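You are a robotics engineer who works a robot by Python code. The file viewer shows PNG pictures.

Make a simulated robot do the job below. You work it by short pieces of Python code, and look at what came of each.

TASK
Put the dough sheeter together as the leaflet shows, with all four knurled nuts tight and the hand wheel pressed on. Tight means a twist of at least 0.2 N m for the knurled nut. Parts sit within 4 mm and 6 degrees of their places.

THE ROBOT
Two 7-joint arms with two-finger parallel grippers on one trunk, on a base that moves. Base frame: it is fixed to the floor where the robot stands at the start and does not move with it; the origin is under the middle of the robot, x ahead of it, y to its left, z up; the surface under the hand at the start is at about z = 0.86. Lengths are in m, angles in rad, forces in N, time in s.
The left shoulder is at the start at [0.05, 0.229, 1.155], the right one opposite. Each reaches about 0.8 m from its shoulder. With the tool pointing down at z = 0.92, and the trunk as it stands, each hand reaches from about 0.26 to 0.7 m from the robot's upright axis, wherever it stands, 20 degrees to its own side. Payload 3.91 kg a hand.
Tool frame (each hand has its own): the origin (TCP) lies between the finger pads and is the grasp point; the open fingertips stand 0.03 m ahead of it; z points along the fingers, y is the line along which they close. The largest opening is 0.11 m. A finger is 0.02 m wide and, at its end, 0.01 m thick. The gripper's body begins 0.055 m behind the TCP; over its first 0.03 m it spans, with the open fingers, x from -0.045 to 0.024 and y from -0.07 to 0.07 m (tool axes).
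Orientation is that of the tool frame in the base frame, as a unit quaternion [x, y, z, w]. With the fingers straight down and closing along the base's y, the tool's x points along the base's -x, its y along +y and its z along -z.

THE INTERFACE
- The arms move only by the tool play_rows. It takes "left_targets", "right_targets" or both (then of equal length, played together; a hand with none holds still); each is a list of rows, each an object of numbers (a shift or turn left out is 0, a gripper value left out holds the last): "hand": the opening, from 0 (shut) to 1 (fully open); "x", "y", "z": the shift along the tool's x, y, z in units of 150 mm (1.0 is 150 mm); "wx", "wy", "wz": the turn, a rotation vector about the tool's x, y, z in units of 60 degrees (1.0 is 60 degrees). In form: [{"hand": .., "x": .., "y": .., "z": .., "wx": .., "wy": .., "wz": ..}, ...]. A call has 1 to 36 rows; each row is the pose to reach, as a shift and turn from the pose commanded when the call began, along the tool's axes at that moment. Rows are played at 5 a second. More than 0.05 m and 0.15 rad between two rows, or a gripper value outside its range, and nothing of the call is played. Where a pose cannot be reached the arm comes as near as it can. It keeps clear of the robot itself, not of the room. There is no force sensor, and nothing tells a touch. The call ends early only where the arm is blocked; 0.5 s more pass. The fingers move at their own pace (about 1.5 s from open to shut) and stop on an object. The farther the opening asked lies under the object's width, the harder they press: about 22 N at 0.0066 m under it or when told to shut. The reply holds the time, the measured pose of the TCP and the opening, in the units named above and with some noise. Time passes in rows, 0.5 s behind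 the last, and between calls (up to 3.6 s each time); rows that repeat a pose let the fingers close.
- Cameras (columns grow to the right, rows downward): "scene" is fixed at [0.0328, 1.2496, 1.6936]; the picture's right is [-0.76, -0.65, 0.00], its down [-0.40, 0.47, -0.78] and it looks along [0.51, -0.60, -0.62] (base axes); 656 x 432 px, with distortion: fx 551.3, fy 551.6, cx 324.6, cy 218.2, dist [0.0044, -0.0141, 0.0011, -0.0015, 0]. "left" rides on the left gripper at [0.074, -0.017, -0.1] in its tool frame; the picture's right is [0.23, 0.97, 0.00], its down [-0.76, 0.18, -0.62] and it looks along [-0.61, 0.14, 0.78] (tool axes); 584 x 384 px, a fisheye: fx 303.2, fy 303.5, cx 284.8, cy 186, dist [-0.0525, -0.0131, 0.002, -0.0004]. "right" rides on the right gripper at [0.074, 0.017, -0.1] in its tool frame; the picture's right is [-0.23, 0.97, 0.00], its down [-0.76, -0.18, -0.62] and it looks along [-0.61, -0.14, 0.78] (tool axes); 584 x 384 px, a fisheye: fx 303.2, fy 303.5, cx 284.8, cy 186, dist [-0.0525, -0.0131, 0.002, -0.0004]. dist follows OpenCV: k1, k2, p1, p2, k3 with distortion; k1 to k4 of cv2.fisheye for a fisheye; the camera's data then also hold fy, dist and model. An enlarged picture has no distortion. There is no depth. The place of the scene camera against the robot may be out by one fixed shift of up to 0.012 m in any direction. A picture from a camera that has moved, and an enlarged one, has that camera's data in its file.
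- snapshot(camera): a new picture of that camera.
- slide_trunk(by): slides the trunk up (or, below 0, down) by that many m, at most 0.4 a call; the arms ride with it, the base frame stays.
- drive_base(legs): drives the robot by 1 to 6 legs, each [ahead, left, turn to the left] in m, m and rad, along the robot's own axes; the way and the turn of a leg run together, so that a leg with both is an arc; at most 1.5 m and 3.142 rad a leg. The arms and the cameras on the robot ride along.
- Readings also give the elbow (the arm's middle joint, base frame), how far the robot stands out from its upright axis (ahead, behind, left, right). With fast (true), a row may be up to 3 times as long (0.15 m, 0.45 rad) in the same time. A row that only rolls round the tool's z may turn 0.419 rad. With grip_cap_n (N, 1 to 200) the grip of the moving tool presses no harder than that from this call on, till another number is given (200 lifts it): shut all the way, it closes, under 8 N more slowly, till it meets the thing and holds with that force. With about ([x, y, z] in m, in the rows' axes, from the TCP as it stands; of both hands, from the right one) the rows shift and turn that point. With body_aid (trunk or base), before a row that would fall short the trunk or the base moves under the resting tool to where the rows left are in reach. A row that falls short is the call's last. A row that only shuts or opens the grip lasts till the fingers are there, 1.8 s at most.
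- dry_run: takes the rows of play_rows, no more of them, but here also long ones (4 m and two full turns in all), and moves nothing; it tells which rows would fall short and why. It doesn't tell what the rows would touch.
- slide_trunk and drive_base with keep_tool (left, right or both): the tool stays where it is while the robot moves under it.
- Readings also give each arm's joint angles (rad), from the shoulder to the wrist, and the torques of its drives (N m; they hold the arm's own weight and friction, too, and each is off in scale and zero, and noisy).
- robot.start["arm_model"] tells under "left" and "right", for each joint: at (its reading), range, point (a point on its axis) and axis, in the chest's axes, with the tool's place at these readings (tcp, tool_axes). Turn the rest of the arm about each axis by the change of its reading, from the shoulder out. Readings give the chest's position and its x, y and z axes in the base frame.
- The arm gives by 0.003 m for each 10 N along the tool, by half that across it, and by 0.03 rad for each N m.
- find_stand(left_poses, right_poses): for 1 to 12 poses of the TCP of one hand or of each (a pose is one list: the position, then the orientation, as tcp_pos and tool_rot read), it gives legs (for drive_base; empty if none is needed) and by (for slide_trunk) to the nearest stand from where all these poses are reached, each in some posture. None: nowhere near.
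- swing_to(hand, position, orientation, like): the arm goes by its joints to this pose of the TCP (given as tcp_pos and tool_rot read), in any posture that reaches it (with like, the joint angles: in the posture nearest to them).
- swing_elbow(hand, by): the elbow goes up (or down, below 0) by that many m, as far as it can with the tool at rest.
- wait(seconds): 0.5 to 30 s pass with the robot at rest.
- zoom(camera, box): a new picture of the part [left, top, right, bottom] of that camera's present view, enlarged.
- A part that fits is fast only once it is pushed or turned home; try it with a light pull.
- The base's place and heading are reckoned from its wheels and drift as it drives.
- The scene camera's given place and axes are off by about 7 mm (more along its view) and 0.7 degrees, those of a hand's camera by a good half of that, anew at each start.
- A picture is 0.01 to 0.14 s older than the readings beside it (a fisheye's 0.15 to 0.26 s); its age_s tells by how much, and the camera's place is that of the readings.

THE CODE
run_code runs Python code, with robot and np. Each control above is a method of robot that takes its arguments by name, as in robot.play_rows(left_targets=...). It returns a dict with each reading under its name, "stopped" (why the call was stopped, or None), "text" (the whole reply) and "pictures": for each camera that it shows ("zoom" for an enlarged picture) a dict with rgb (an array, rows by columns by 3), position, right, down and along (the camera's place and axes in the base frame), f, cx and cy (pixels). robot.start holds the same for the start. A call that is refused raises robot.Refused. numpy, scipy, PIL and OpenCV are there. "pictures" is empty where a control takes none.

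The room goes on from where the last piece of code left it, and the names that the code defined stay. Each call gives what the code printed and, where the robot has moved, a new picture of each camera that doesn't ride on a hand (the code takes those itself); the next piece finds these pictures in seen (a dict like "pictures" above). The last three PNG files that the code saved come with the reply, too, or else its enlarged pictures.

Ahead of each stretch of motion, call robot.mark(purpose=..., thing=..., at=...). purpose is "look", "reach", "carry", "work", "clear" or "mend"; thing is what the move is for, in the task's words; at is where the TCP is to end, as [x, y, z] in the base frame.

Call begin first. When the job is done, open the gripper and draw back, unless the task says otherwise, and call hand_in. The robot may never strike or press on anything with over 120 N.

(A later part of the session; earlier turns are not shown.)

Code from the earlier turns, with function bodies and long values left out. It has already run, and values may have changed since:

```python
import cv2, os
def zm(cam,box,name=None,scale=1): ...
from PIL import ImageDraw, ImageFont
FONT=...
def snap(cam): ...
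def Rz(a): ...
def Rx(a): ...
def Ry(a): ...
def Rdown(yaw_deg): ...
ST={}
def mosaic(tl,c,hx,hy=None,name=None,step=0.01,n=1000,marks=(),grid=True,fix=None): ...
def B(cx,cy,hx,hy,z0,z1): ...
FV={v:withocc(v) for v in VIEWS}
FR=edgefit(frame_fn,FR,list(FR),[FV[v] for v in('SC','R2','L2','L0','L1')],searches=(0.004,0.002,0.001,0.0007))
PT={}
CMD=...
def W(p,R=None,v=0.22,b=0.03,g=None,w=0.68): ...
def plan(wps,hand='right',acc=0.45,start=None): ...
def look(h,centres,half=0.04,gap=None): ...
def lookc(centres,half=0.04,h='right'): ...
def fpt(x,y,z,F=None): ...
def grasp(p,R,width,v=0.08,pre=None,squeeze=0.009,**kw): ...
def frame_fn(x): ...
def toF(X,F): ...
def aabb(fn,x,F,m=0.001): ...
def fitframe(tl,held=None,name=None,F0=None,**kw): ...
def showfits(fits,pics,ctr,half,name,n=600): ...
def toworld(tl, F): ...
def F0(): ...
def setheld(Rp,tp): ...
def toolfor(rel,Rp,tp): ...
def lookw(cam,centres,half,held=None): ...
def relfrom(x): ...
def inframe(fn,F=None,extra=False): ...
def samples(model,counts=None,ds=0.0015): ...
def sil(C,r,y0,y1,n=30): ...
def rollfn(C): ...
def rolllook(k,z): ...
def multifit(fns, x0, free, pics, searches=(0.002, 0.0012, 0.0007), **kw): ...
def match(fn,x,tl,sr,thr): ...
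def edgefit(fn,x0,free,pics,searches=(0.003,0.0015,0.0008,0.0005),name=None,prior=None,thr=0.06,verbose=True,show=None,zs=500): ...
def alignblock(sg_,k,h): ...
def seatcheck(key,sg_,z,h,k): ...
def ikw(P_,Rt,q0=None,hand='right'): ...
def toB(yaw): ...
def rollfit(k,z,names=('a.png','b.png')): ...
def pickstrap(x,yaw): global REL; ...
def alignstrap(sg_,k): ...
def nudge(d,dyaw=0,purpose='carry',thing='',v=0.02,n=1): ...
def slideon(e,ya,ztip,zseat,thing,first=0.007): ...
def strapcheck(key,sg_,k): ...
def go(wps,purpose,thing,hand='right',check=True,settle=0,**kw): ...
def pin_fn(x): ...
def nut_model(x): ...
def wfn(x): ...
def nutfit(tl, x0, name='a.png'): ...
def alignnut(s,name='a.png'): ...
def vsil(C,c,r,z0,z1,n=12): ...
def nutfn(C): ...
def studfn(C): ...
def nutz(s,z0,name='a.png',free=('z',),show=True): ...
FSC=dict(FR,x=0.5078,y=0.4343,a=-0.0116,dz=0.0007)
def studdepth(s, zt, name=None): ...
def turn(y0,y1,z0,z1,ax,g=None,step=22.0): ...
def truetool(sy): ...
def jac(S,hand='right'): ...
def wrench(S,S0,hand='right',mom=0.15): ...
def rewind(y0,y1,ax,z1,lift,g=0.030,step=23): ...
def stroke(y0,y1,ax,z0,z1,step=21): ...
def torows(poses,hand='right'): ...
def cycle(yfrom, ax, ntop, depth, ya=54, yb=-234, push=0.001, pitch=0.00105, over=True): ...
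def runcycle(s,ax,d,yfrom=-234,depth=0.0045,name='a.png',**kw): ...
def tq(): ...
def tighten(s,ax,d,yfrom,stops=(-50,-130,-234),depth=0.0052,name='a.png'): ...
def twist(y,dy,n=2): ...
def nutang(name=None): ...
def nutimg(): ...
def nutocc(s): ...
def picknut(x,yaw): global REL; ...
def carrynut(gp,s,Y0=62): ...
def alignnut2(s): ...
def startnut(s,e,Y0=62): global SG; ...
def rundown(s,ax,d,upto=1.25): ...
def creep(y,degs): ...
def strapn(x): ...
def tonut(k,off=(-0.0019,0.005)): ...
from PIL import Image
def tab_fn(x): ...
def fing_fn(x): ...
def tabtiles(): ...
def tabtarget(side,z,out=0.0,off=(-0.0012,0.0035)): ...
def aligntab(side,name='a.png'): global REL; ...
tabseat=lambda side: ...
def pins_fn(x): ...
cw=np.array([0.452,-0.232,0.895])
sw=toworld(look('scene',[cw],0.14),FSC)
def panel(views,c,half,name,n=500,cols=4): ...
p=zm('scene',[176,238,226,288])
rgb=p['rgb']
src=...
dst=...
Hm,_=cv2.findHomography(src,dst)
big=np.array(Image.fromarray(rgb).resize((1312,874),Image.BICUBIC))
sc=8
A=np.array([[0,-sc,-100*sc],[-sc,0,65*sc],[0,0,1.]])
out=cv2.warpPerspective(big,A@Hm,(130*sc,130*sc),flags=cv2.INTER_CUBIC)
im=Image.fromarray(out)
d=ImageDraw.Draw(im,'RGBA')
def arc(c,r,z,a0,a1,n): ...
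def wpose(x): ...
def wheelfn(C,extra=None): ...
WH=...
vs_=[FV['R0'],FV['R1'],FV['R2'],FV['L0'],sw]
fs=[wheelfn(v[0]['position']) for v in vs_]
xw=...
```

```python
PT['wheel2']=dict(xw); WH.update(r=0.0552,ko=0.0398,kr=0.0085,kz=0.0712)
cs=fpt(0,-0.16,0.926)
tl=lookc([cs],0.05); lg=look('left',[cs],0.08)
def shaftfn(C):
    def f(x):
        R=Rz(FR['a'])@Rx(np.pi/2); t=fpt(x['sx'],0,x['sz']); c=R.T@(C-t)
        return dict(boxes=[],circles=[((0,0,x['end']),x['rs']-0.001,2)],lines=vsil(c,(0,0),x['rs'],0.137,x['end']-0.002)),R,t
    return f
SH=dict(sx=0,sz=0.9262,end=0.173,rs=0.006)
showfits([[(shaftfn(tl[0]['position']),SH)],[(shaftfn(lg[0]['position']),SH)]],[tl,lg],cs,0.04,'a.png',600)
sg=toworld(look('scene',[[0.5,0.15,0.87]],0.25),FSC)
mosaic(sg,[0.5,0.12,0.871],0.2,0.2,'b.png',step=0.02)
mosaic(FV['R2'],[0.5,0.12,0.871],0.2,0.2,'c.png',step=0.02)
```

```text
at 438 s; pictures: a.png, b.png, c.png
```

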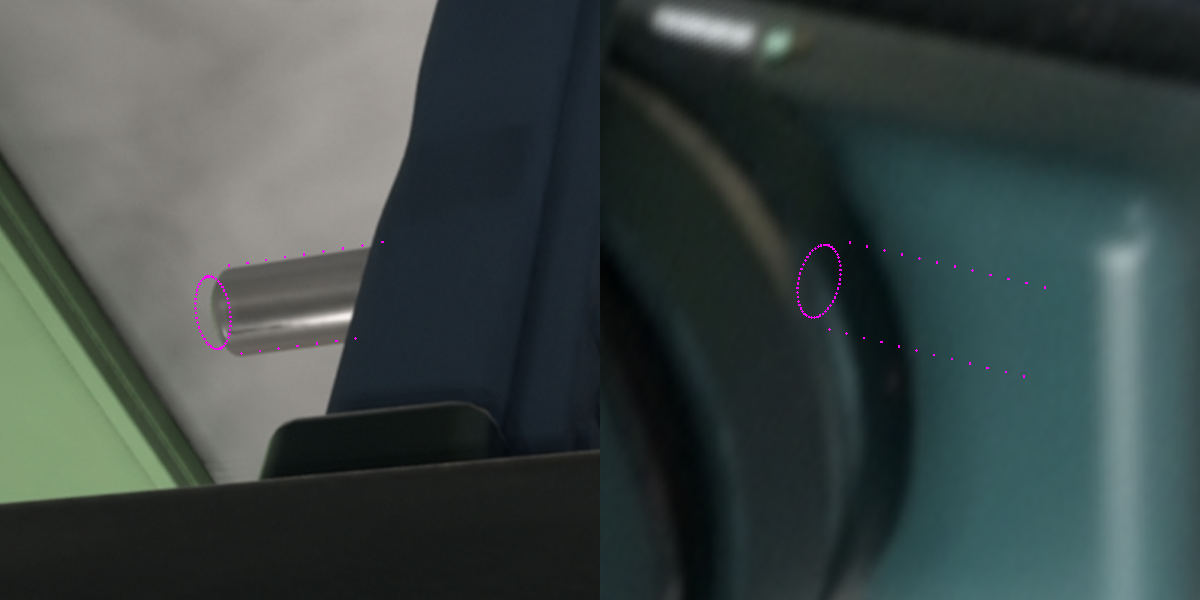

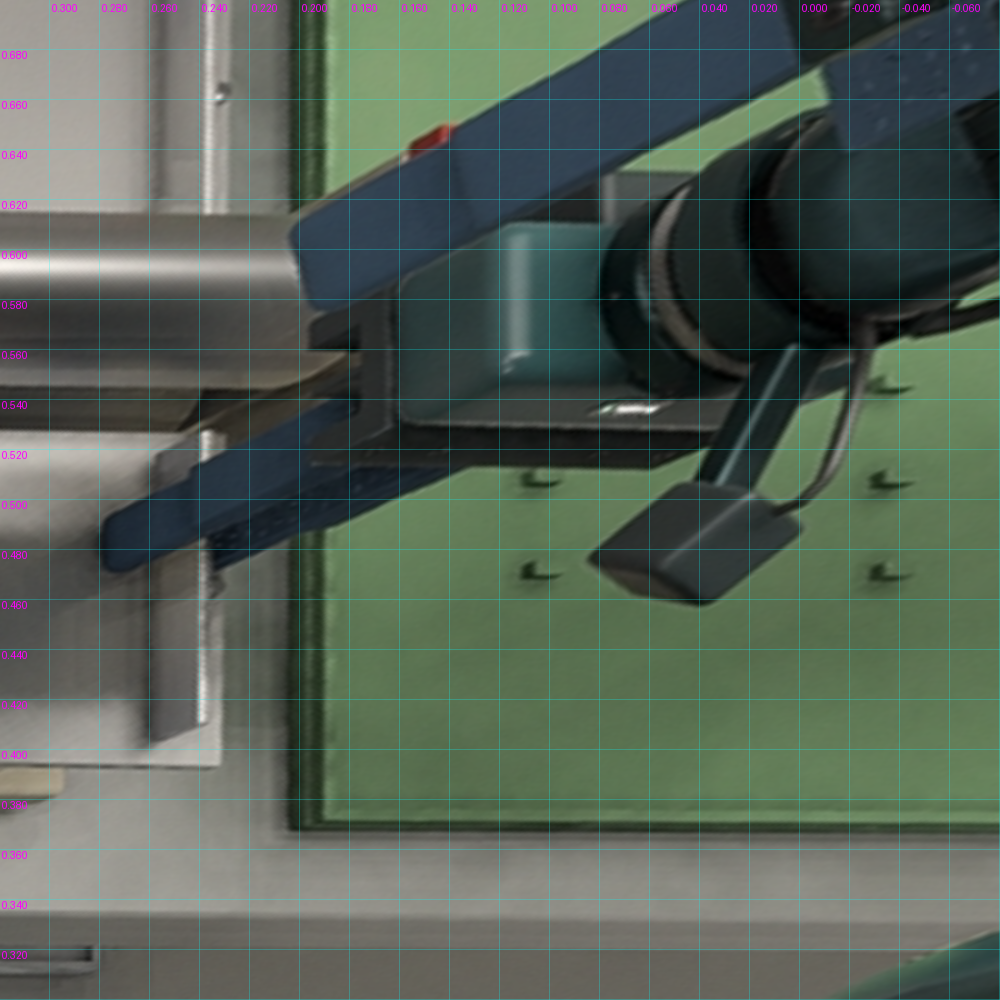

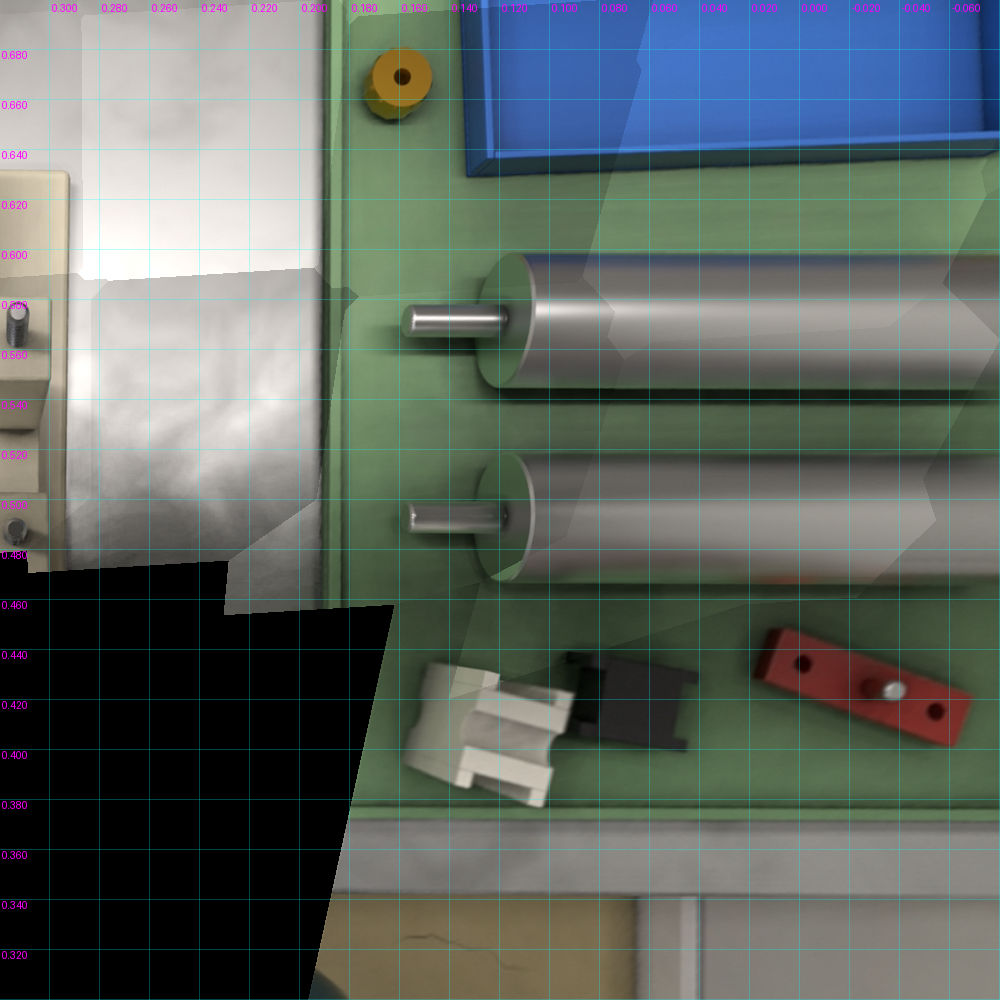

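```python
TH=np.radians(25); RTW=np.array([[0,-np.cos(TH),-np.sin(TH)],[-1,0,0],[0,np.sin(TH),-np.cos(TH)]]).T
print(np.linalg.det(RTW))
RWF=np.array([[-1,0,0],[0,0,-1],[0,-1,0]]).T.astype(float)
def wgrip(x):
    R=Rz(x['a']); return np.array([x['x'],x['y'],x['z']])+R@[x['ko'],0,0.030+0.0348],R@RTW
xw0=dict(WH,x=0.4463-0.0015,y=-0.2325+0.0045,z=0.865,a=-0.165)
gp,Rg=wgrip(xw0); p0=CMD['right'][0]
def lean(yaw,th): # tool leaning so that its fingers point th toward its own -x... (camera side lowered)
    return Rdown(yaw)@Ry(-th)
print(np.round(lean(-279.45,TH)-Rg,3))
wps1=[W([p0[0],p0[1],1.06],Rdown(-8),v=0.15,b=0.025),W([0.53,0.19,1.075],Rdown(-85),b=0.08,g=0.034,w=0.72),W([0.55,-0.02,1.06],lean(-175,0.1),b=0.08,w=0.72),W(gp+[0.012,0.03,0.085],lean(-262,TH*0.85),b=0.035,w=0.72),W(gp+[0,0,0.036],Rg,v=0.1,w=0.6)]
ps1=plan(wps1); print(len(ps1))
REL=(Rg.T@Rz(xw0['a']),Rg.T@(np.array([xw0['x'],xw0['y'],xw0['z']])-gp))
def wtarget(yf,off=(-0.0005,0.003,0)): return toolfor(REL,Rz(FR['a'])@RWF,fpt(0,yf,0.9262)+off)
pt,Rt=wtarget(-0.185); print(pt,np.round(Rt-lean(-90.7,-np.radians(65)),3))
wps2=[W(gp+[0,0,0.04],Rg,v=0.08,b=0.02),W(gp+[0.015,0.04,0.11],lean(-262,0.33),b=0.04,w=0.7),W([0.535,-0.03,1.07],lean(-180,-0.25),b=0.08,w=0.7),W(pt+[0.02,-0.05,0.11],lean(-105,-0.98),b=0.05,w=0.7),W(pt+[0,-0.008,0.04],Rt,v=0.12,b=0.02),W(pt,v=0.07)]
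ps2=plan(wps2,start=(gp,Rg,0.01)); print(len(ps2))
q=ST['right_joint angles']
for p,R,g in ps1[::3]+[(gp,Rg,0)]+ps2[::3]+ps2[-1:]:
    q,e_,el=ikw(p,R,q0=list(q)); cw_=p+R@(REL[1]+REL[0]@[0,0,0.025]); az=(R@REL[0])[:,2]
    print(np.round(p,3),q,e_,el,'disc low %.3f'%(cw_[2]-0.055*np.hypot(az[0],az[1])))
allp=ps1[2::3]+[(gp,Rg,0.03)]+ps2[2::3]+ps2[-1:]
print(len(allp),robot.dry_run(right_targets=torows(allp,'right'))['text'][:600])
```

```text
0.9999999999999999
[[ 0. -0. -0.]
 [-0. -0.  0.]
 [-0.  0. -0.]]
38
[0.4649 0.1875 0.9262] [[-0.  0. -0.]
 [ 0.  0.  0.]
 [-0. -0.  0.]]
34
[0.436 0.358 0.994] [ 1.52  0.33 -1.79  2.02 -1.71  1.37 -1.11] 0.0 [0.547 0.081 1.243] disc low 0.935
[0.444 0.344 1.061] [ 1.73  0.38 -1.76  2.09 -1.5   1.38 -0.9 ] 0.0 [0.545 0.066 1.307] disc low 1.002
[0.474 0.29  1.066] [ 1.74  0.59 -1.76  2.16 -1.51  1.41 -0.61] 0.0 [ 0.537 -0.     1.303] disc low 1.007
[0.504 0.237 1.071] [ 1.72  0.8  -1.74  2.2  -1.52  1.46 -0.35] 0.0 [ 0.516 -0.062  1.293] disc low 1.012
[0.528 0.182 1.073] [ 1.69  1.   -1.7   2.2  -1.54  1.51 -0.11] 0.0 [ 0.485 -0.114  1.281] disc low 1.014
[0.536 0.125 1.07 ] [ 1.63  1.18 -1.65  2.21 -1.54  1.57  0.15] 0.0 [ 0.448 -0.157  1.269] disc low 1.011
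[0.542 0.068 1.066] [ 1.53  1.36 -1.55  2.19 -1.55  1.61  0.38] 0.0 [ 0.405 -0.189  1.26 ] disc low 1.008
[0.547 0.011 1.062] [ 1.37  1.51 -1.41  2.13 -1.54  1.62  0.6 ] 0.0 [ 0.365 -0.211  1.258] disc low 1.005
[ 0.543 -0.043  1.054] [ 1.12  1.65 -1.22  2.05 -1.47  1.55  0.79] 0.0 [ 0.324 -0.226  1.272] disc low 0.998
[ 0.528 -0.095  1.042] [ 0.83  1.82 -1.09  1.95 -1.29  1.36  0.92] 0.0 [ 0.289 -0.231  1.31 ] disc low 0.988
[ 0.513 -0.146  1.029] [ 0.66  1.96 -1.13  1.82 -1.05  1.19  1.  ] 0.0 [ 0.271 -0.225  1.347] disc low 0.979
[ 0.498 -0.198  1.015] [ 0.58  2.01 -1.26  1.67 -0.79  1.08  1.06] 0.0 [ 0.266 -0.221  1.363] disc low 0.971
[ 0.485 -0.231  0.971] [ 0.5   1.97 -1.43  1.55 -0.49  0.93  1.01] 0.0 [ 0.277 -0.222  1.354] disc low 0.931
[ 0.484 -0.235  0.93 ] [ 0.37  1.88 -1.43  1.47 -0.35  0.85  0.9 ] 0.0 [ 0.301 -0.224  1.333] disc low 0.890
[ 0.484 -0.235  0.938] [ 0.28  1.91 -1.36  1.49 -0.3   0.85  0.87] 0.0 [ 0.306 -0.22   1.344] disc low 0.899
[ 0.489 -0.222  0.992] [ 0.27  2.04 -1.26  1.61 -0.4   0.91  0.93] 0.0 [ 0.294 -0.208  1.384] disc low 0.951
[ 0.504 -0.173  1.044] [ 0.36  2.14 -1.07  1.83 -0.77  0.96  1.02] 0.0 [ 0.273 -0.2    1.409] disc low 0.993
[ 0.513 -0.129  1.052] [ 0.48  2.12 -0.99  2.02 -1.1   0.95  1.03] 0.0 [ 0.26  -0.207  1.398] disc low 0.992
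[ 0.523 -0.084  1.06 ] [ 0.54  2.07 -0.91  2.19 -1.38  0.97  1.  ] 0.0 [ 0.262 -0.213  1.384] disc low 0.995
[ 0.531 -0.039  1.066] [ 0.53  2.   -0.8   2.34 -1.63  1.    0.93] 0.0 [ 0.276 -0.217  1.37 ] disc low 1.000
[0.524 0.007 1.062] [ 0.65  2.   -0.96  2.46 -1.76  0.77  0.72] 0.0 [ 0.263 -0.222  1.361] disc low 0.992
[0.51  0.055 1.053] [ 0.71  1.99 -1.16  2.51 -1.82  0.45  0.38] 0.0 [ 0.259 -0.225  1.351] disc low 0.981
[0.496 0.102 1.043] [ 0.5   1.92 -1.12  2.48 -1.39  0.15 -0.41] 0.0 [ 0.29  -0.223  1.346] disc low 0.976
[0.479 0.148 1.016] [ 0.77  1.69 -1.47  2.36 -0.61  0.24 -1.57] 0.0 [ 0.317 -0.228  1.277] disc low 0.957
[0.466 0.18  0.961] [ 0.46  1.45 -1.28  2.16 -0.32  0.36 -2.06] 0.0 [ 0.354 -0.212  1.216] disc low 0.906
[0.465 0.188 0.926] [ 0.16  1.33 -1.01  2.07 -0.5   0.38 -1.98] 0.0 [ 0.347 -0.205  1.175] disc low 0.871
[0.465 0.188 0.926] [ 0.01  1.3  -0.84  2.07 -0.62  0.4  -1.87] 0.0 [ 0.337 -0.206  1.166] disc low 0.871
25 every row is in reach
at 438 s; pictures: scene
```

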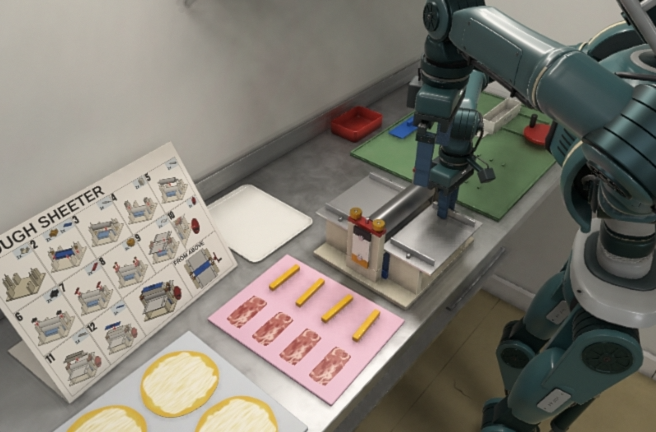

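```python
wps1=[W([p0[0],p0[1],1.06],Rdown(-12),v=0.15,b=0.025,w=0.72),W([0.54,0.19,1.075],Rdown(-90),b=0.08,g=0.034,w=0.73),W([0.56,-0.02,1.06],lean(-178,0.1),b=0.08,w=0.73),W(gp+[0.012,0.03,0.085],lean(-262,TH*0.85),b=0.035,w=0.73),W(gp+[0,0,0.036],Rg,v=0.1,w=0.65)]
go(wps1,'reach','hand wheel',settle=1)
def wheeltiles(x):
    R,t=wpose(x); f=lambda a,b,c:t+R@[a,b,c]
    return lookc([f(0.04,0,0.055)],0.03)+lookc([f(0.03*np.cos(k),0.03*np.sin(k),0.03) for k in(0.78,2.36,3.93,5.5)],0.042)
tl=wheeltiles(xw0); f=wheelfn(tl[0]['position'])
x=edgefit(f,xw0,['x','y','a','z'],[tl],searches=(0.004,0.003,0.0015,0.0008,0.0005),thr=0.04)
showfits([(f,x)],[tl],np.array([x['x'],x['y'],0.9]),0.075,'a.png',900)
```

```text
t 446.1 tcp [ 0.4851 -0.2307  0.9715] err mm [-0.3  0.4  0.1] mrad [ 0.9 -1.3  0.9] gap 0.0337 q [1.26, 1.984, -1.819, 1.541, -0.932, 1.129, 1.267] tau [-0.33, 4.69, 5.05, -0.36, 0.43, -0.01, -0.1] cz 1.2623 stopped None
t 446.6 tcp [ 0.4848 -0.2334  0.9658] err mm [0.7 1.1 0. ] mrad [-5.9 -0.1  3.9] gap 0.0337 q [1.258, 1.984, -1.838, 1.534, -0.918, 1.103, 1.276] tau [-0.45, 5.4, 4.89, -0.18, 0.5, -0.01, -0.1] cz 1.2622 stopped None
{'x': 0.4461, 'y': -0.2259, 'a': -0.1954, 'z': 0.8672} n 134 med mm 0.11
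at 447 s; pictures: scene, a.png
```

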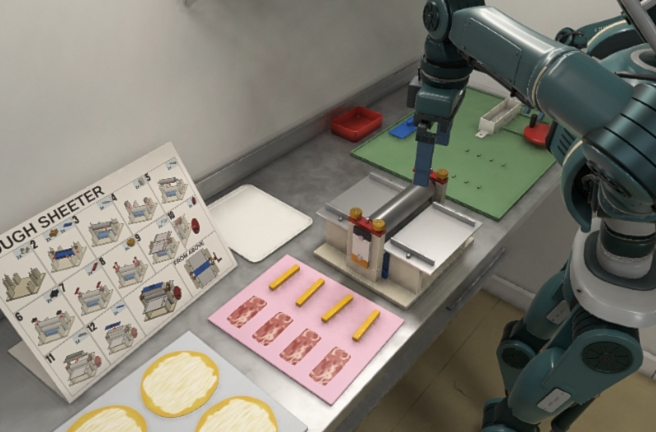

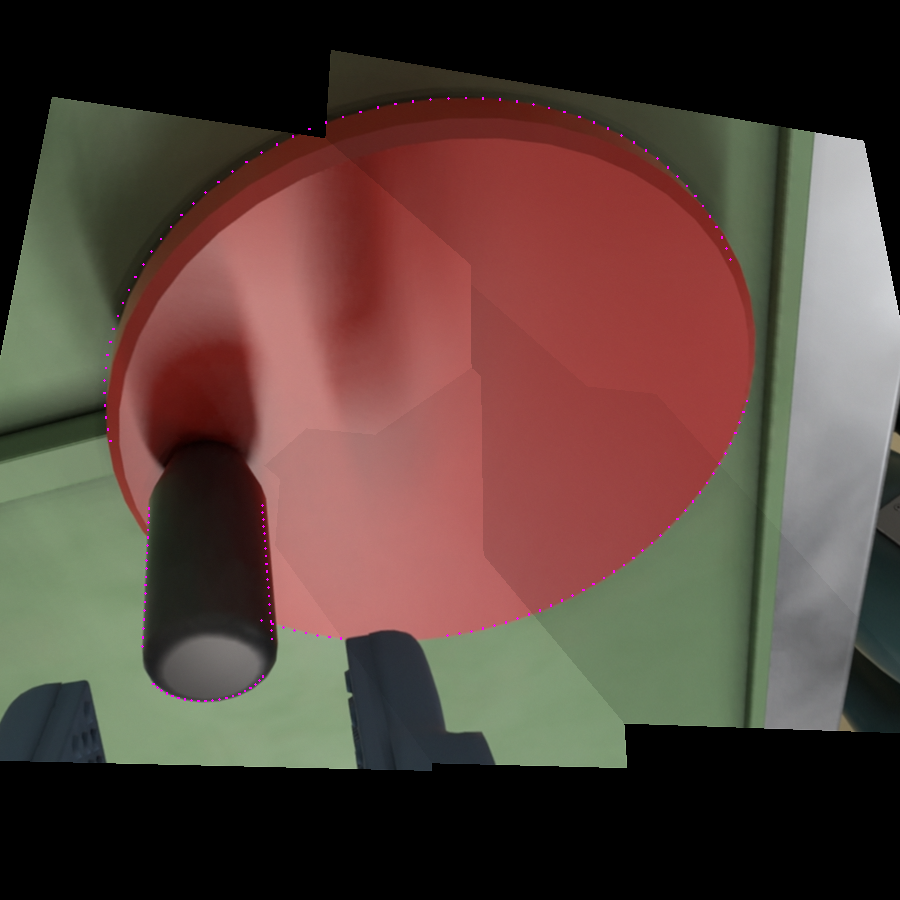

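```python
def wheelface(C):
    f0=wheelfn(C)
    def f(x):
        m,R,t=f0(dict(x,near=False)); c=R.T@(C-t); ph=x.get('ph',np.arctan2(c[1],c[0])); r,ch,zt=x['r'],x['ch'],x['zt']
        m['lines']=m['lines'][60:]+arc((0,0),r-ch,zt,ph-np.pi,ph+np.pi,140)+arc((0,0),r,zt-x.get('cz',ch),ph-1.5,ph+1.5,70)
        m['occ']=[B(x['ko'],0,.0085,.0085,zt+0.001,x['kz']-.003)] if 0 else m['occ']
        return m,R,t
    return f
WT1=tl; f=wheelface(tl[0]['position'])
x1=edgefit(f,dict(x,rx=0,ry=0,cz=0.002),['x','y','a','z'],[tl],searches=(0.0012,0.0008,0.0005),thr=0.02)
x2=edgefit(f,x1,['x','y','a','z','ch','cz','ko','kr','kz','rx','ry'],[tl],searches=(0.0012,0.0008,0.0005,0.0003),thr=0.02,prior=dict(rx=0.003,ry=0.003))
showfits([(f,x2)],[tl],np.array([x['x'],x['y'],0.9]),0.075,'a.png',1000)
print('handle',np.array([x2['x'],x2['y']])+x2['ko']*np.array([np.cos(x2['a']),np.sin(x2['a'])]),gp)
```

```text
{'x': 0.4458, 'y': -0.2251, 'a': -0.1802, 'z': 0.8663} n 220 med mm 0.05
{'x': 0.4458, 'y': -0.2251, 'a': -1.1088, 'z': 0.8663, 'ch': 0.002, 'cz': 0.002, 'ko': 0.0569, 'kr': 0.0054, 'kz': 0.107, 'rx': -0.0008, 'ry': -0.0002} n 152 med mm 0.04
handle [ 0.4711 -0.276 ] [ 0.4841 -0.2345  0.9298]
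at 447 s; pictures: a.png
```

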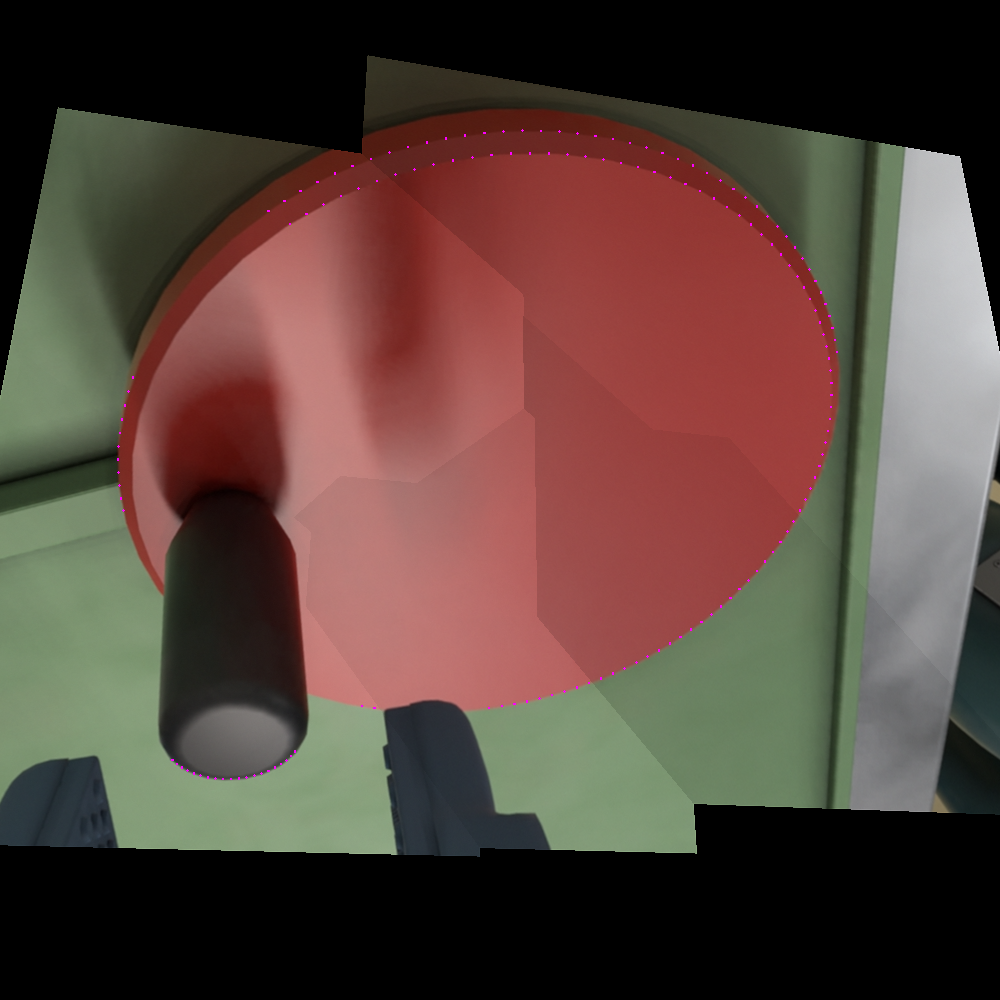

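```python
xw1=dict(x1,a=-0.174,z=0.8664); gp,Rg=wgrip(xw1)
robot.mark(purpose='reach',thing='hand wheel',at=[float(k) for k in gp])
grasp(gp,Rg,0.017,pre=[W(gp+[0,0,0.02],Rg,v=0.07,b=0.008,g=0.028)],v=0.05)
tl=wheeltiles(xw1); f=wheelface(tl[0]['position'])
xh=edgefit(f,dict(xw1,handle=False),['x','y','z','rx','ry'],[tl],searches=(0.002,0.0012,0.0008,0.0005),thr=0.02,prior=dict(rx=0.004,ry=0.004))
showfits([(f,dict(xh,handle=True))],[tl],np.array([xh['x'],xh['y'],0.9]),0.075,'a.png',900)
```

```text
t 448.2 tcp [ 0.4853 -0.2312  0.9317] err mm [0.3 0.8 0.5] mrad [-5.7 -0.7  2.5] gap 0.0175 q [1.262, 1.918, -1.948, 1.491, -0.86, 1.005, 1.222] tau [0.24, 4.86, 4.37, -0.71, 0.46, 0.13, -0.08] cz 1.2622 stopped None
{'x': 0.4459, 'y': -0.225, 'z': 0.8668, 'rx': -0.0008, 'ry': -0.0016} n 179 med mm 0.04
at 448 s; pictures: scene, a.png
```

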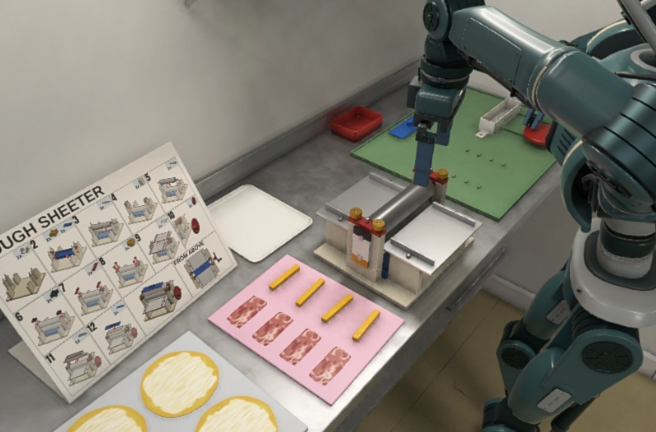

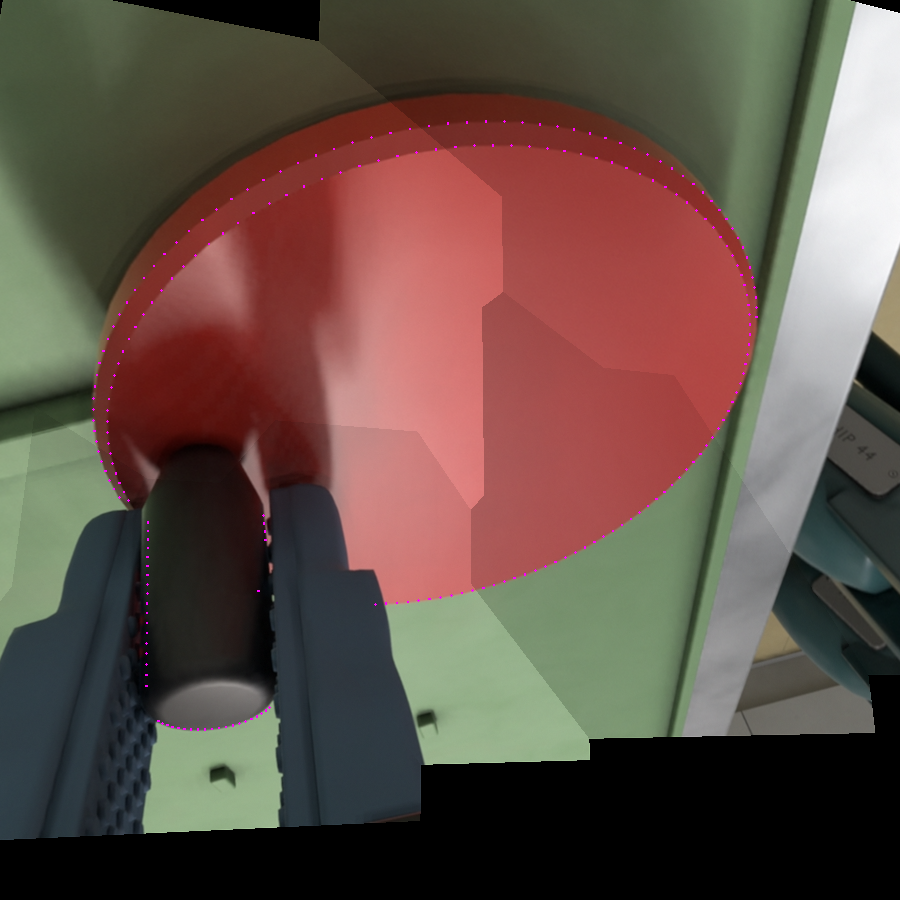

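```python
WH['kr']=0.009
REL=setheld(*wpose(xh)); REL0=REL
pt,Rt=wtarget(-0.185); print(pt)
def evalpath(wps,step=2):
    ps=plan(wps); q=ST['right_joint angles']; print(len(ps))
    for i,(p,R,g) in enumerate(ps):
        q,e_,el=ikw(p,R,q0=list(q)); cw_=p+R@(REL[1]+REL[0]@[0,0,0.025]); az=(R@REL[0])[:,2]; hub=p+R@REL[1]
        if i%step==0 or i==len(ps)-1: print(np.round(p,3),q,e_,'wrist d %.3f'%np.linalg.norm(p-0.19*R[:,2]-[0.237,0.073,1.263]),'hub',np.round(hub,3),'low %.3f'%(cw_[2]-0.055*np.hypot(az[0],az[1])))
    return ps
wps2=[W(gp+[0,0,0.035],Rg,v=0.08,b=0.02),W(gp+[0.03,0.045,0.09],lean(-258,0.33),b=0.04,w=0.7),W([0.585,-0.04,1.02],lean(-180,0.0),b=0.08,w=0.7),W([0.565,0.11,1.01],lean(-108,-0.42),b=0.05,w=0.7),W(pt+[0.012,-0.012,0.04],lean(-92,-1.02),v=0.15,b=0.02,w=0.7),W(pt,Rt,v=0.07,w=0.5)]
ps2=evalpath(wps2)
print(robot.dry_run(right_targets=torows(ps2[1::2]+ps2[-1:],'right'))['text'][:600])
```

```text
[0.4648 0.188  0.9263]
34
[ 0.485 -0.232  0.94 ] [ 0.82  1.9  -1.68  1.5  -0.63  0.93  1.09] 0.0 wrist d 0.474 hub [ 0.446 -0.225  0.875] low 0.900
[ 0.488 -0.227  0.97 ] [ 0.48  1.97 -1.41  1.55 -0.48  0.91  1.01] 0.0 wrist d 0.464 hub [ 0.449 -0.222  0.906] low 0.930
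[ 0.507 -0.199  1.006] [ 0.36  2.02 -1.16  1.65 -0.66  0.98  1.05] 0.0 wrist d 0.444 hub [ 0.468 -0.208  0.942] low 0.963
[ 0.524 -0.169  1.021] [ 0.35  2.01 -1.01  1.73 -0.85  1.04  1.04] 0.0 wrist d 0.427 hub [ 0.492 -0.191  0.956] low 0.973
[ 0.538 -0.14   1.021] [ 0.33  1.96 -0.88  1.8  -1.02  1.06  0.99] 0.0 wrist d 0.411 hub [ 0.516 -0.172  0.956] low 0.969
[ 0.551 -0.111  1.021] [ 0.25  1.91 -0.72  1.86 -1.17  1.09  0.93] 0.0 wrist d 0.397 hub [ 0.543 -0.15   0.956] low 0.965
[ 0.565 -0.082  1.02 ] [ 0.1   1.86 -0.51  1.92 -1.3   1.12  0.85] 0.0 wrist d 0.384 hub [ 0.572 -0.124  0.958] low 0.962
[ 0.577 -0.053  1.02 ] [-0.14  1.84 -0.24  1.97 -1.42  1.13  0.76] 0.0 wrist d 0.372 hub [ 0.598 -0.094  0.96 ] low 0.961
[ 0.581 -0.022  1.019] [-0.27  1.86 -0.1   2.03 -1.48  1.05  0.62] 0.0 wrist d 0.356 hub [ 0.616 -0.056  0.96 ] low 0.957
[0.578 0.009 1.017] [-0.3   1.84 -0.06  2.1  -1.53  0.97  0.44] 0.0 wrist d 0.339 hub [ 0.625 -0.011  0.96 ] low 0.951
[0.574 0.04  1.015] [-0.37  1.85 -0.    2.15 -1.55  0.87  0.25] 0.0 wrist d 0.326 hub [0.628 0.037 0.961] low 0.947
[0.57  0.072 1.013] [-0.48  1.9   0.06  2.18 -1.52  0.73  0.04] 0.0 wrist d 0.318 hub [0.626 0.085 0.964] low 0.944
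[0.563 0.103 1.009] [-0.59  1.98  0.11  2.2  -1.46  0.57 -0.21] 0.0 wrist d 0.314 hub [0.617 0.133 0.965] low 0.941
[0.537 0.131 0.996] [-0.64  1.91  0.06  2.24 -1.34  0.35 -0.54] 0.0 wrist d 0.304 hub [0.587 0.177 0.963] low 0.928
[0.5   0.159 0.978] [-0.88  1.8   0.14  2.24 -0.65  0.2  -1.46] 0.0 wrist d 0.303 hub [0.546 0.216 0.96 ] low 0.913
[0.476 0.178 0.959] [-1.15  1.87  0.28  2.19  0.51  0.29 -2.75] 0.0399 wrist d 0.318 hub [0.517 0.24  0.952] low 0.900
[0.467 0.186 0.934] [-1.15  1.95  0.32  2.13  0.83  0.44 -3.  ] 0.1336 wrist d 0.339 hub [0.508 0.249 0.932] low 0.878
[0.465 0.188 0.926] [-1.15  1.96  0.33  2.12  0.85  0.48 -3.  ] 0.1591 wrist d 0.346 hub [0.505 0.252 0.926] low 0.871
every row is in reach
at 448 s; pictures: scene
```

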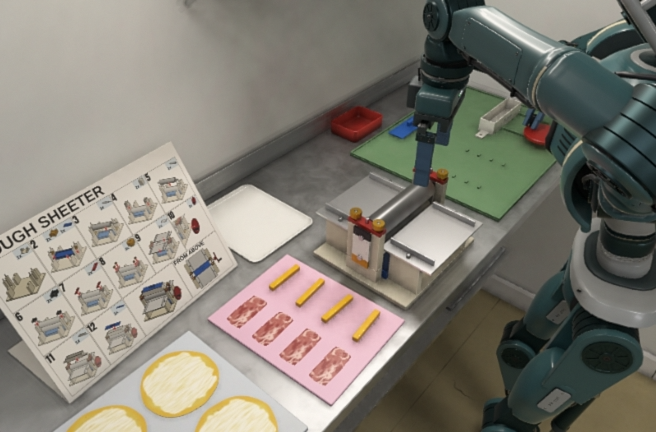

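```python
ph_=pt+[0,-0.008,0.028]
wps2=[W(gp+[0,0,0.035],Rg,v=0.08,b=0.02),W(gp+[0.03,0.045,0.09],lean(-258,0.33),b=0.04,w=0.7),W([0.585,-0.04,1.025],lean(-180,0.0),b=0.08,w=0.7),W([0.565,0.105,1.02],lean(-108,-0.42),b=0.05,w=0.7),W(ph_+[0.014,-0.008,0.016],lean(-92,-1.0),v=0.15,b=0.015,w=0.6),W(ph_,Rt,v=0.07,w=0.5)]
go(wps2,'carry','hand wheel',settle=1)
def heldwheel():
    p0,R0_,_=CMD['right']; Rp=R0_@REL[0]; tp=p0+R0_@REL[1]
    return dict(WH,x=tp[0],y=tp[1],z=tp[2],a=0,R0=Rp,rx=0,ry=0,rz=0,cz=0.002,handle=False)
x0=heldwheel(); tl=wheeltiles(x0); f=wheelface(tl[0]['position'])
xh=edgefit(f,x0,['x','y','z','rx','rz'],[tl],searches=(0.004,0.002,0.0012,0.0008,0.0005),thr=0.02)
print('shift in hand mm',np.round([(xh[k]-x0[k])*1e3 for k in('x','y','z','rx','rz')],1))
Image.fromarray(snap('right')['rgb']).save('b.png')
showfits([(f,xh)],[tl],wpose(xh)[1]+[0,-0.03,0],0.075,'a.png',800)
```

```text
t 455.3 tcp [0.4663 0.1811 0.9545] err mm [1.5 1.1 0.2] mrad [-5.8 -0.3 -1.5] gap 0.0174 q [0.73, 1.445, -1.587, 2.15, -0.206, 0.342, -2.18] tau [5.35, 6.74, 4.45, 4.29, 0.42, 0.79, -0.14] cz 1.2611 stopped None
{'x': 0.5054, 'y': 0.2429, 'z': 0.9522, 'rx': -0.0292, 'rz': 0.0187} n 130 med mm 0.09
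shift in hand mm [ -0.   -0.9  -2.  -29.2  18.7]
at 455 s; pictures: scene, b.png, a.png
```

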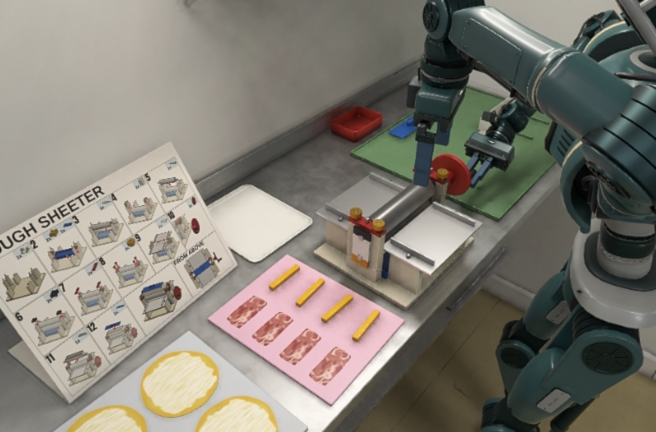

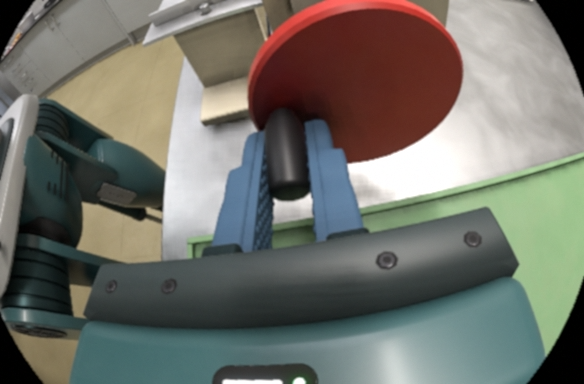

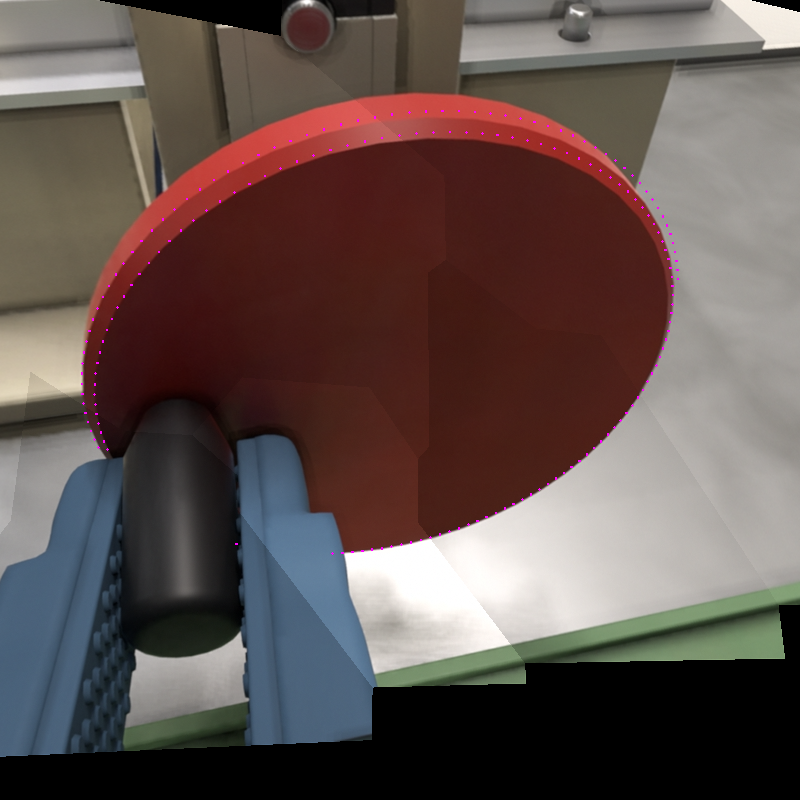

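```python
best=None
for dz in(-0.002,-0.003,-0.004):
    xt=edgefit(f,dict(x0,z=x0['z']+dz),['x','y','z','rx','rz'],[tl],searches=(0.0015,0.0012,0.0008,0.0005),thr=0.02)
xh=edgefit(f,dict(x0,z=x0['z']-0.003),['x','y','z','rx','rz'],[tl],searches=(0.0015,0.0012,0.0008,0.0005,0.0003),thr=0.02)
print('shift in hand mm',np.round([(xh[k]-x0[k])*1e3 for k in('x','y','z','rx','rz')],1))
c=wpose(xh)[1]
sg=lookw('scene',[fpt(0,-0.1,0.97),fpt(0,0.06,0.95)],0.13)
lg=lookw('left',[c,fpt(0.09,0.09,0.96),fpt(0.09,-0.09,0.96),fpt(-0.08,0.09,0.94),fpt(-0.08,-0.09,0.94),fpt(0,0.1185,1.0),fpt(0,-0.1185,1.0)],0.065)
sg=sg+toworld(look('scene',[c],0.09),FSC)
showfits([[(f,xh)],[],[]],[tl,sg,lg],c+[0,-0.02,0],0.07,'a.png',660)
```

```text
{'x': 0.5055, 'y': 0.244, 'z': 0.9506, 'rx': -0.0316, 'rz': 0.0016} n 181 med mm 0.03
{'x': 0.5055, 'y': 0.244, 'z': 0.9506, 'rx': -0.0316, 'rz': 0.0016} n 181 med mm 0.03
{'x': 0.5048, 'y': 0.2426, 'z': 0.9504, 'rx': 0.0049, 'rz': 0.0162} n 137 med mm 0.08
{'x': 0.5055, 'y': 0.244, 'z': 0.9506, 'rx': -0.0315, 'rz': 0.0016} n 181 med mm 0.03
shift in hand mm [ -0.    0.1  -3.6 -31.5   1.6]
{'x': 0.508, 'y': 0.434, 'a': -0.0115, 'dz': 0.0003, 'rx': 0.0, 'ry': -0.0003} n 816 med mm 0.25
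{'x': 0.5098, 'y': 0.4358, 'a': -0.0096, 'dz': -0.0, 'rx': -0.0027, 'ry': 0.0004} n 579 med mm 0.14
at 455 s; pictures: a.png
```

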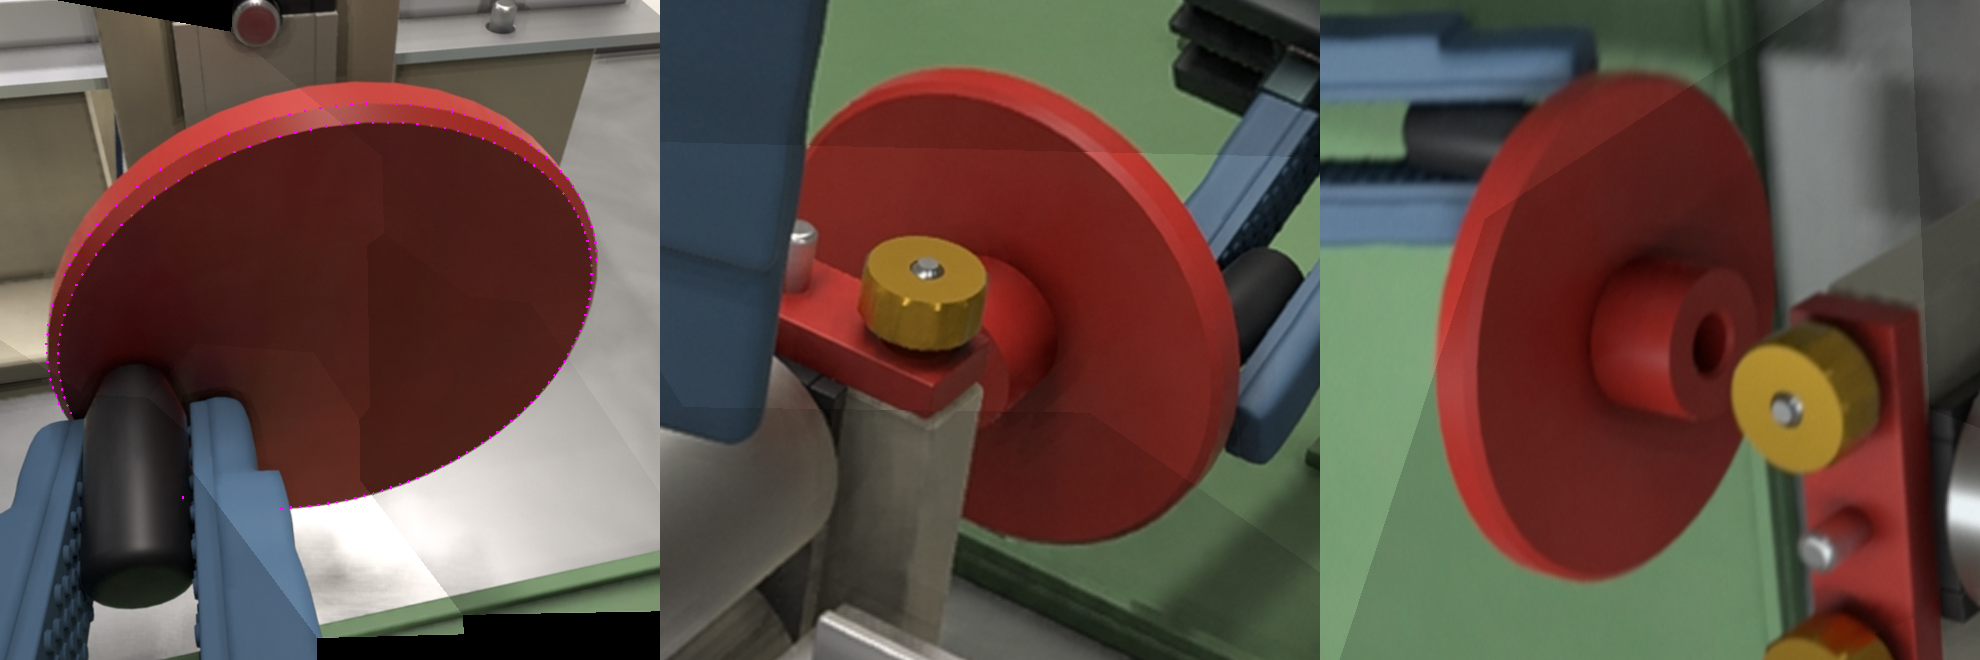

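```python
def frameocc(R,t):
    fm,Rf,tf=frame_fn(FR); A=Rf.T@R; b=Rf.T@(t-tf); return [(bx[0],bx[1],A.T,b) for bx in fm['boxes']+fm['occ']]
def wheelin(C,lfinger=False):
    def f(x):
        R,t=wpose(x); c=R.T@(C-t); ph=np.arctan2(c[1],c[0]); r,ch,zb,zt=x['r'],x['ch'],x['zb'],x['zt']
        L=arc((0,0),r-ch,zb,ph-np.pi,ph+np.pi,140)+arc((0,0),r,zt-ch,ph-1.3,ph+1.3,60)+arc((0,0),x['hr'],0,ph-np.pi,ph+np.pi,40)+arc((0,0),x['br'],0,ph-np.pi,ph+np.pi,40)
        oc=[B(0,0,0.012,0.012,0.001,zb)]+frameocc(R,t)
        return dict(boxes=[],circles=[((0,0,0.01),1e-4,2)],lines=L,occ=oc),R,t
    return f
WH.update(hr=0.016,br=0.0065)
def wreport(n,h):
    R,t=wpose(h); _,Rf,tf=frame_fn(FR); e=toF(t,FR)-[0,0,0.9262]; az=-(Rf.T@R)[:,2]
    print(n,'hub face in frame mm',np.round(e*1e3,1),'axis tilt mrad (x,z)',np.round(az[[0,2]]*1e3,1)); return e,az
def alignwheel(name='a.png',x0=None):
    global REL
    x0=x0 or heldwheel(); tl=wheeltiles(x0)+lookc([fpt(-0.09,-0.1,0.92),fpt(0.09,-0.1,0.92),fpt(-0.1,-0.135,0.87),fpt(0.1,-0.135,0.87),fpt(0,-0.12,0.96)],0.05); f=wheelface(tl[0]['position'])
    c=[edgefit(f,dict(x0,z=x0['z']+dz),['x','y','z','rx','rz'],[tl],searches=(0.0015,0.0012,0.0008,0.0005,0.0003),thr=0.02,verbose=False) for dz in(0,-0.0012)]
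    nn=[sum(len(m[1]) for m in match(f,k,tl,0.0003,0.02)[1]) for k in c]; xh=c[int(np.argmax(nn))]
    print('shift in hand mm',np.round([(xh[k]-x0[k])*1e3 for k in('x','y','z','rx','rz')],1),nn)
    Rw,t=wpose(xh); Rw=Rw@Ry(0); REL=setheld(Rw,t)
    def box(x): return dict(boxes=[B(0,0,0.056,0.056,0.02,0.03)]),*wpose(x)
    F=fitframe(tl,(box,xh),F0=F0()); tw=toworld(tl,F)
    _,R1_,t1=frame_fn(F); _,R2_,t2=frame_fn(FR); Q=R2_@R1_.T; tw_=Q@(t-t1)+t2
    hw=dict(xh,x=tw_[0],y=tw_[1],z=tw_[2],R0=Q@Rw,rx=0,ry=0,rz=0); wreport('hand',hw)
    sg=lookw('scene',[fpt(0,-0.12,0.95),fpt(0,0.06,0.95)],0.13,(box,hw))
    lg=lookw('left',[tw_,fpt(0.09,0.09,0.96),fpt(0.09,-0.09,0.96),fpt(-0.08,0.09,0.94),fpt(-0.08,-0.09,0.94),fpt(0,0.1185,1.0),fpt(0,-0.1185,1.0)],0.07,(box,hw))
    fs=[wheelin(sg[0]['position']),wheelin(lg[0]['position'])]
    h1=edgefit(fs,hw,['x','y','z'],[sg,lg],searches=(0.002,0.0015,0.001,0.0006),thr=0.02); wreport('others',h1)
    fw=wheelface(tw[0]['position'])
    h2=edgefit([fw]+fs,h1,['x','y','z','rx','rz'],[tw,sg,lg],searches=(0.0015,0.001,0.0006),thr=0.02); wreport('joint',h2)
    showfits([[(fw,hw),(frame_fn,dict(FR,occ=aabb(box,hw,FR)))],[(fs[0],h1),(frame_fn,FR)],[(fs[1],h1),(frame_fn,FR)]],[tw,sg,lg],tw_+[0,-0.01,0],0.085,name,660)
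    return hw,h1,h2,(tw,sg,lg)
REL=setheld(*wpose(xh))
hw,h1,h2,vs=alignwheel()
```

```text
shift in hand mm [-0.  -0.   0.   0.2  0.3] [180, 180]
{'x': 0.5062, 'y': 0.4368, 'a': -0.0164, 'dz': 0.0007, 'rx': -0.0, 'ry': 0.0} n 109 med mm 0.08
hand hub face in frame mm [   2.4 -192.9   23.7] axis tilt mrad (x,z) [ -6.3 -31.4]
{'x': 0.5079, 'y': 0.4341, 'a': -0.0116, 'dz': 0.0004, 'rx': 0.0, 'ry': -0.0004} n 832 med mm 0.23
{'x': 0.5097, 'y': 0.4358, 'a': -0.0094, 'dz': 0.0001, 'rx': -0.0021, 'ry': 0.0002} n 585 med mm 0.16
{'x': 0.5067, 'y': 0.2403, 'z': 0.9497} n 322 med mm 0.27
others hub face in frame mm [   0.9 -193.6   23.5] axis tilt mrad (x,z) [ -6.3 -31.4]
{'x': 0.5067, 'y': 0.2404, 'z': 0.9499, 'rx': -0.0007, 'rz': -0.0029} n 463 med mm 0.21
joint hub face in frame mm [   0.8 -193.5   23.7] axis tilt mrad (x,z) [ -3.4 -32.1]
at 455 s; pictures: a.png
```

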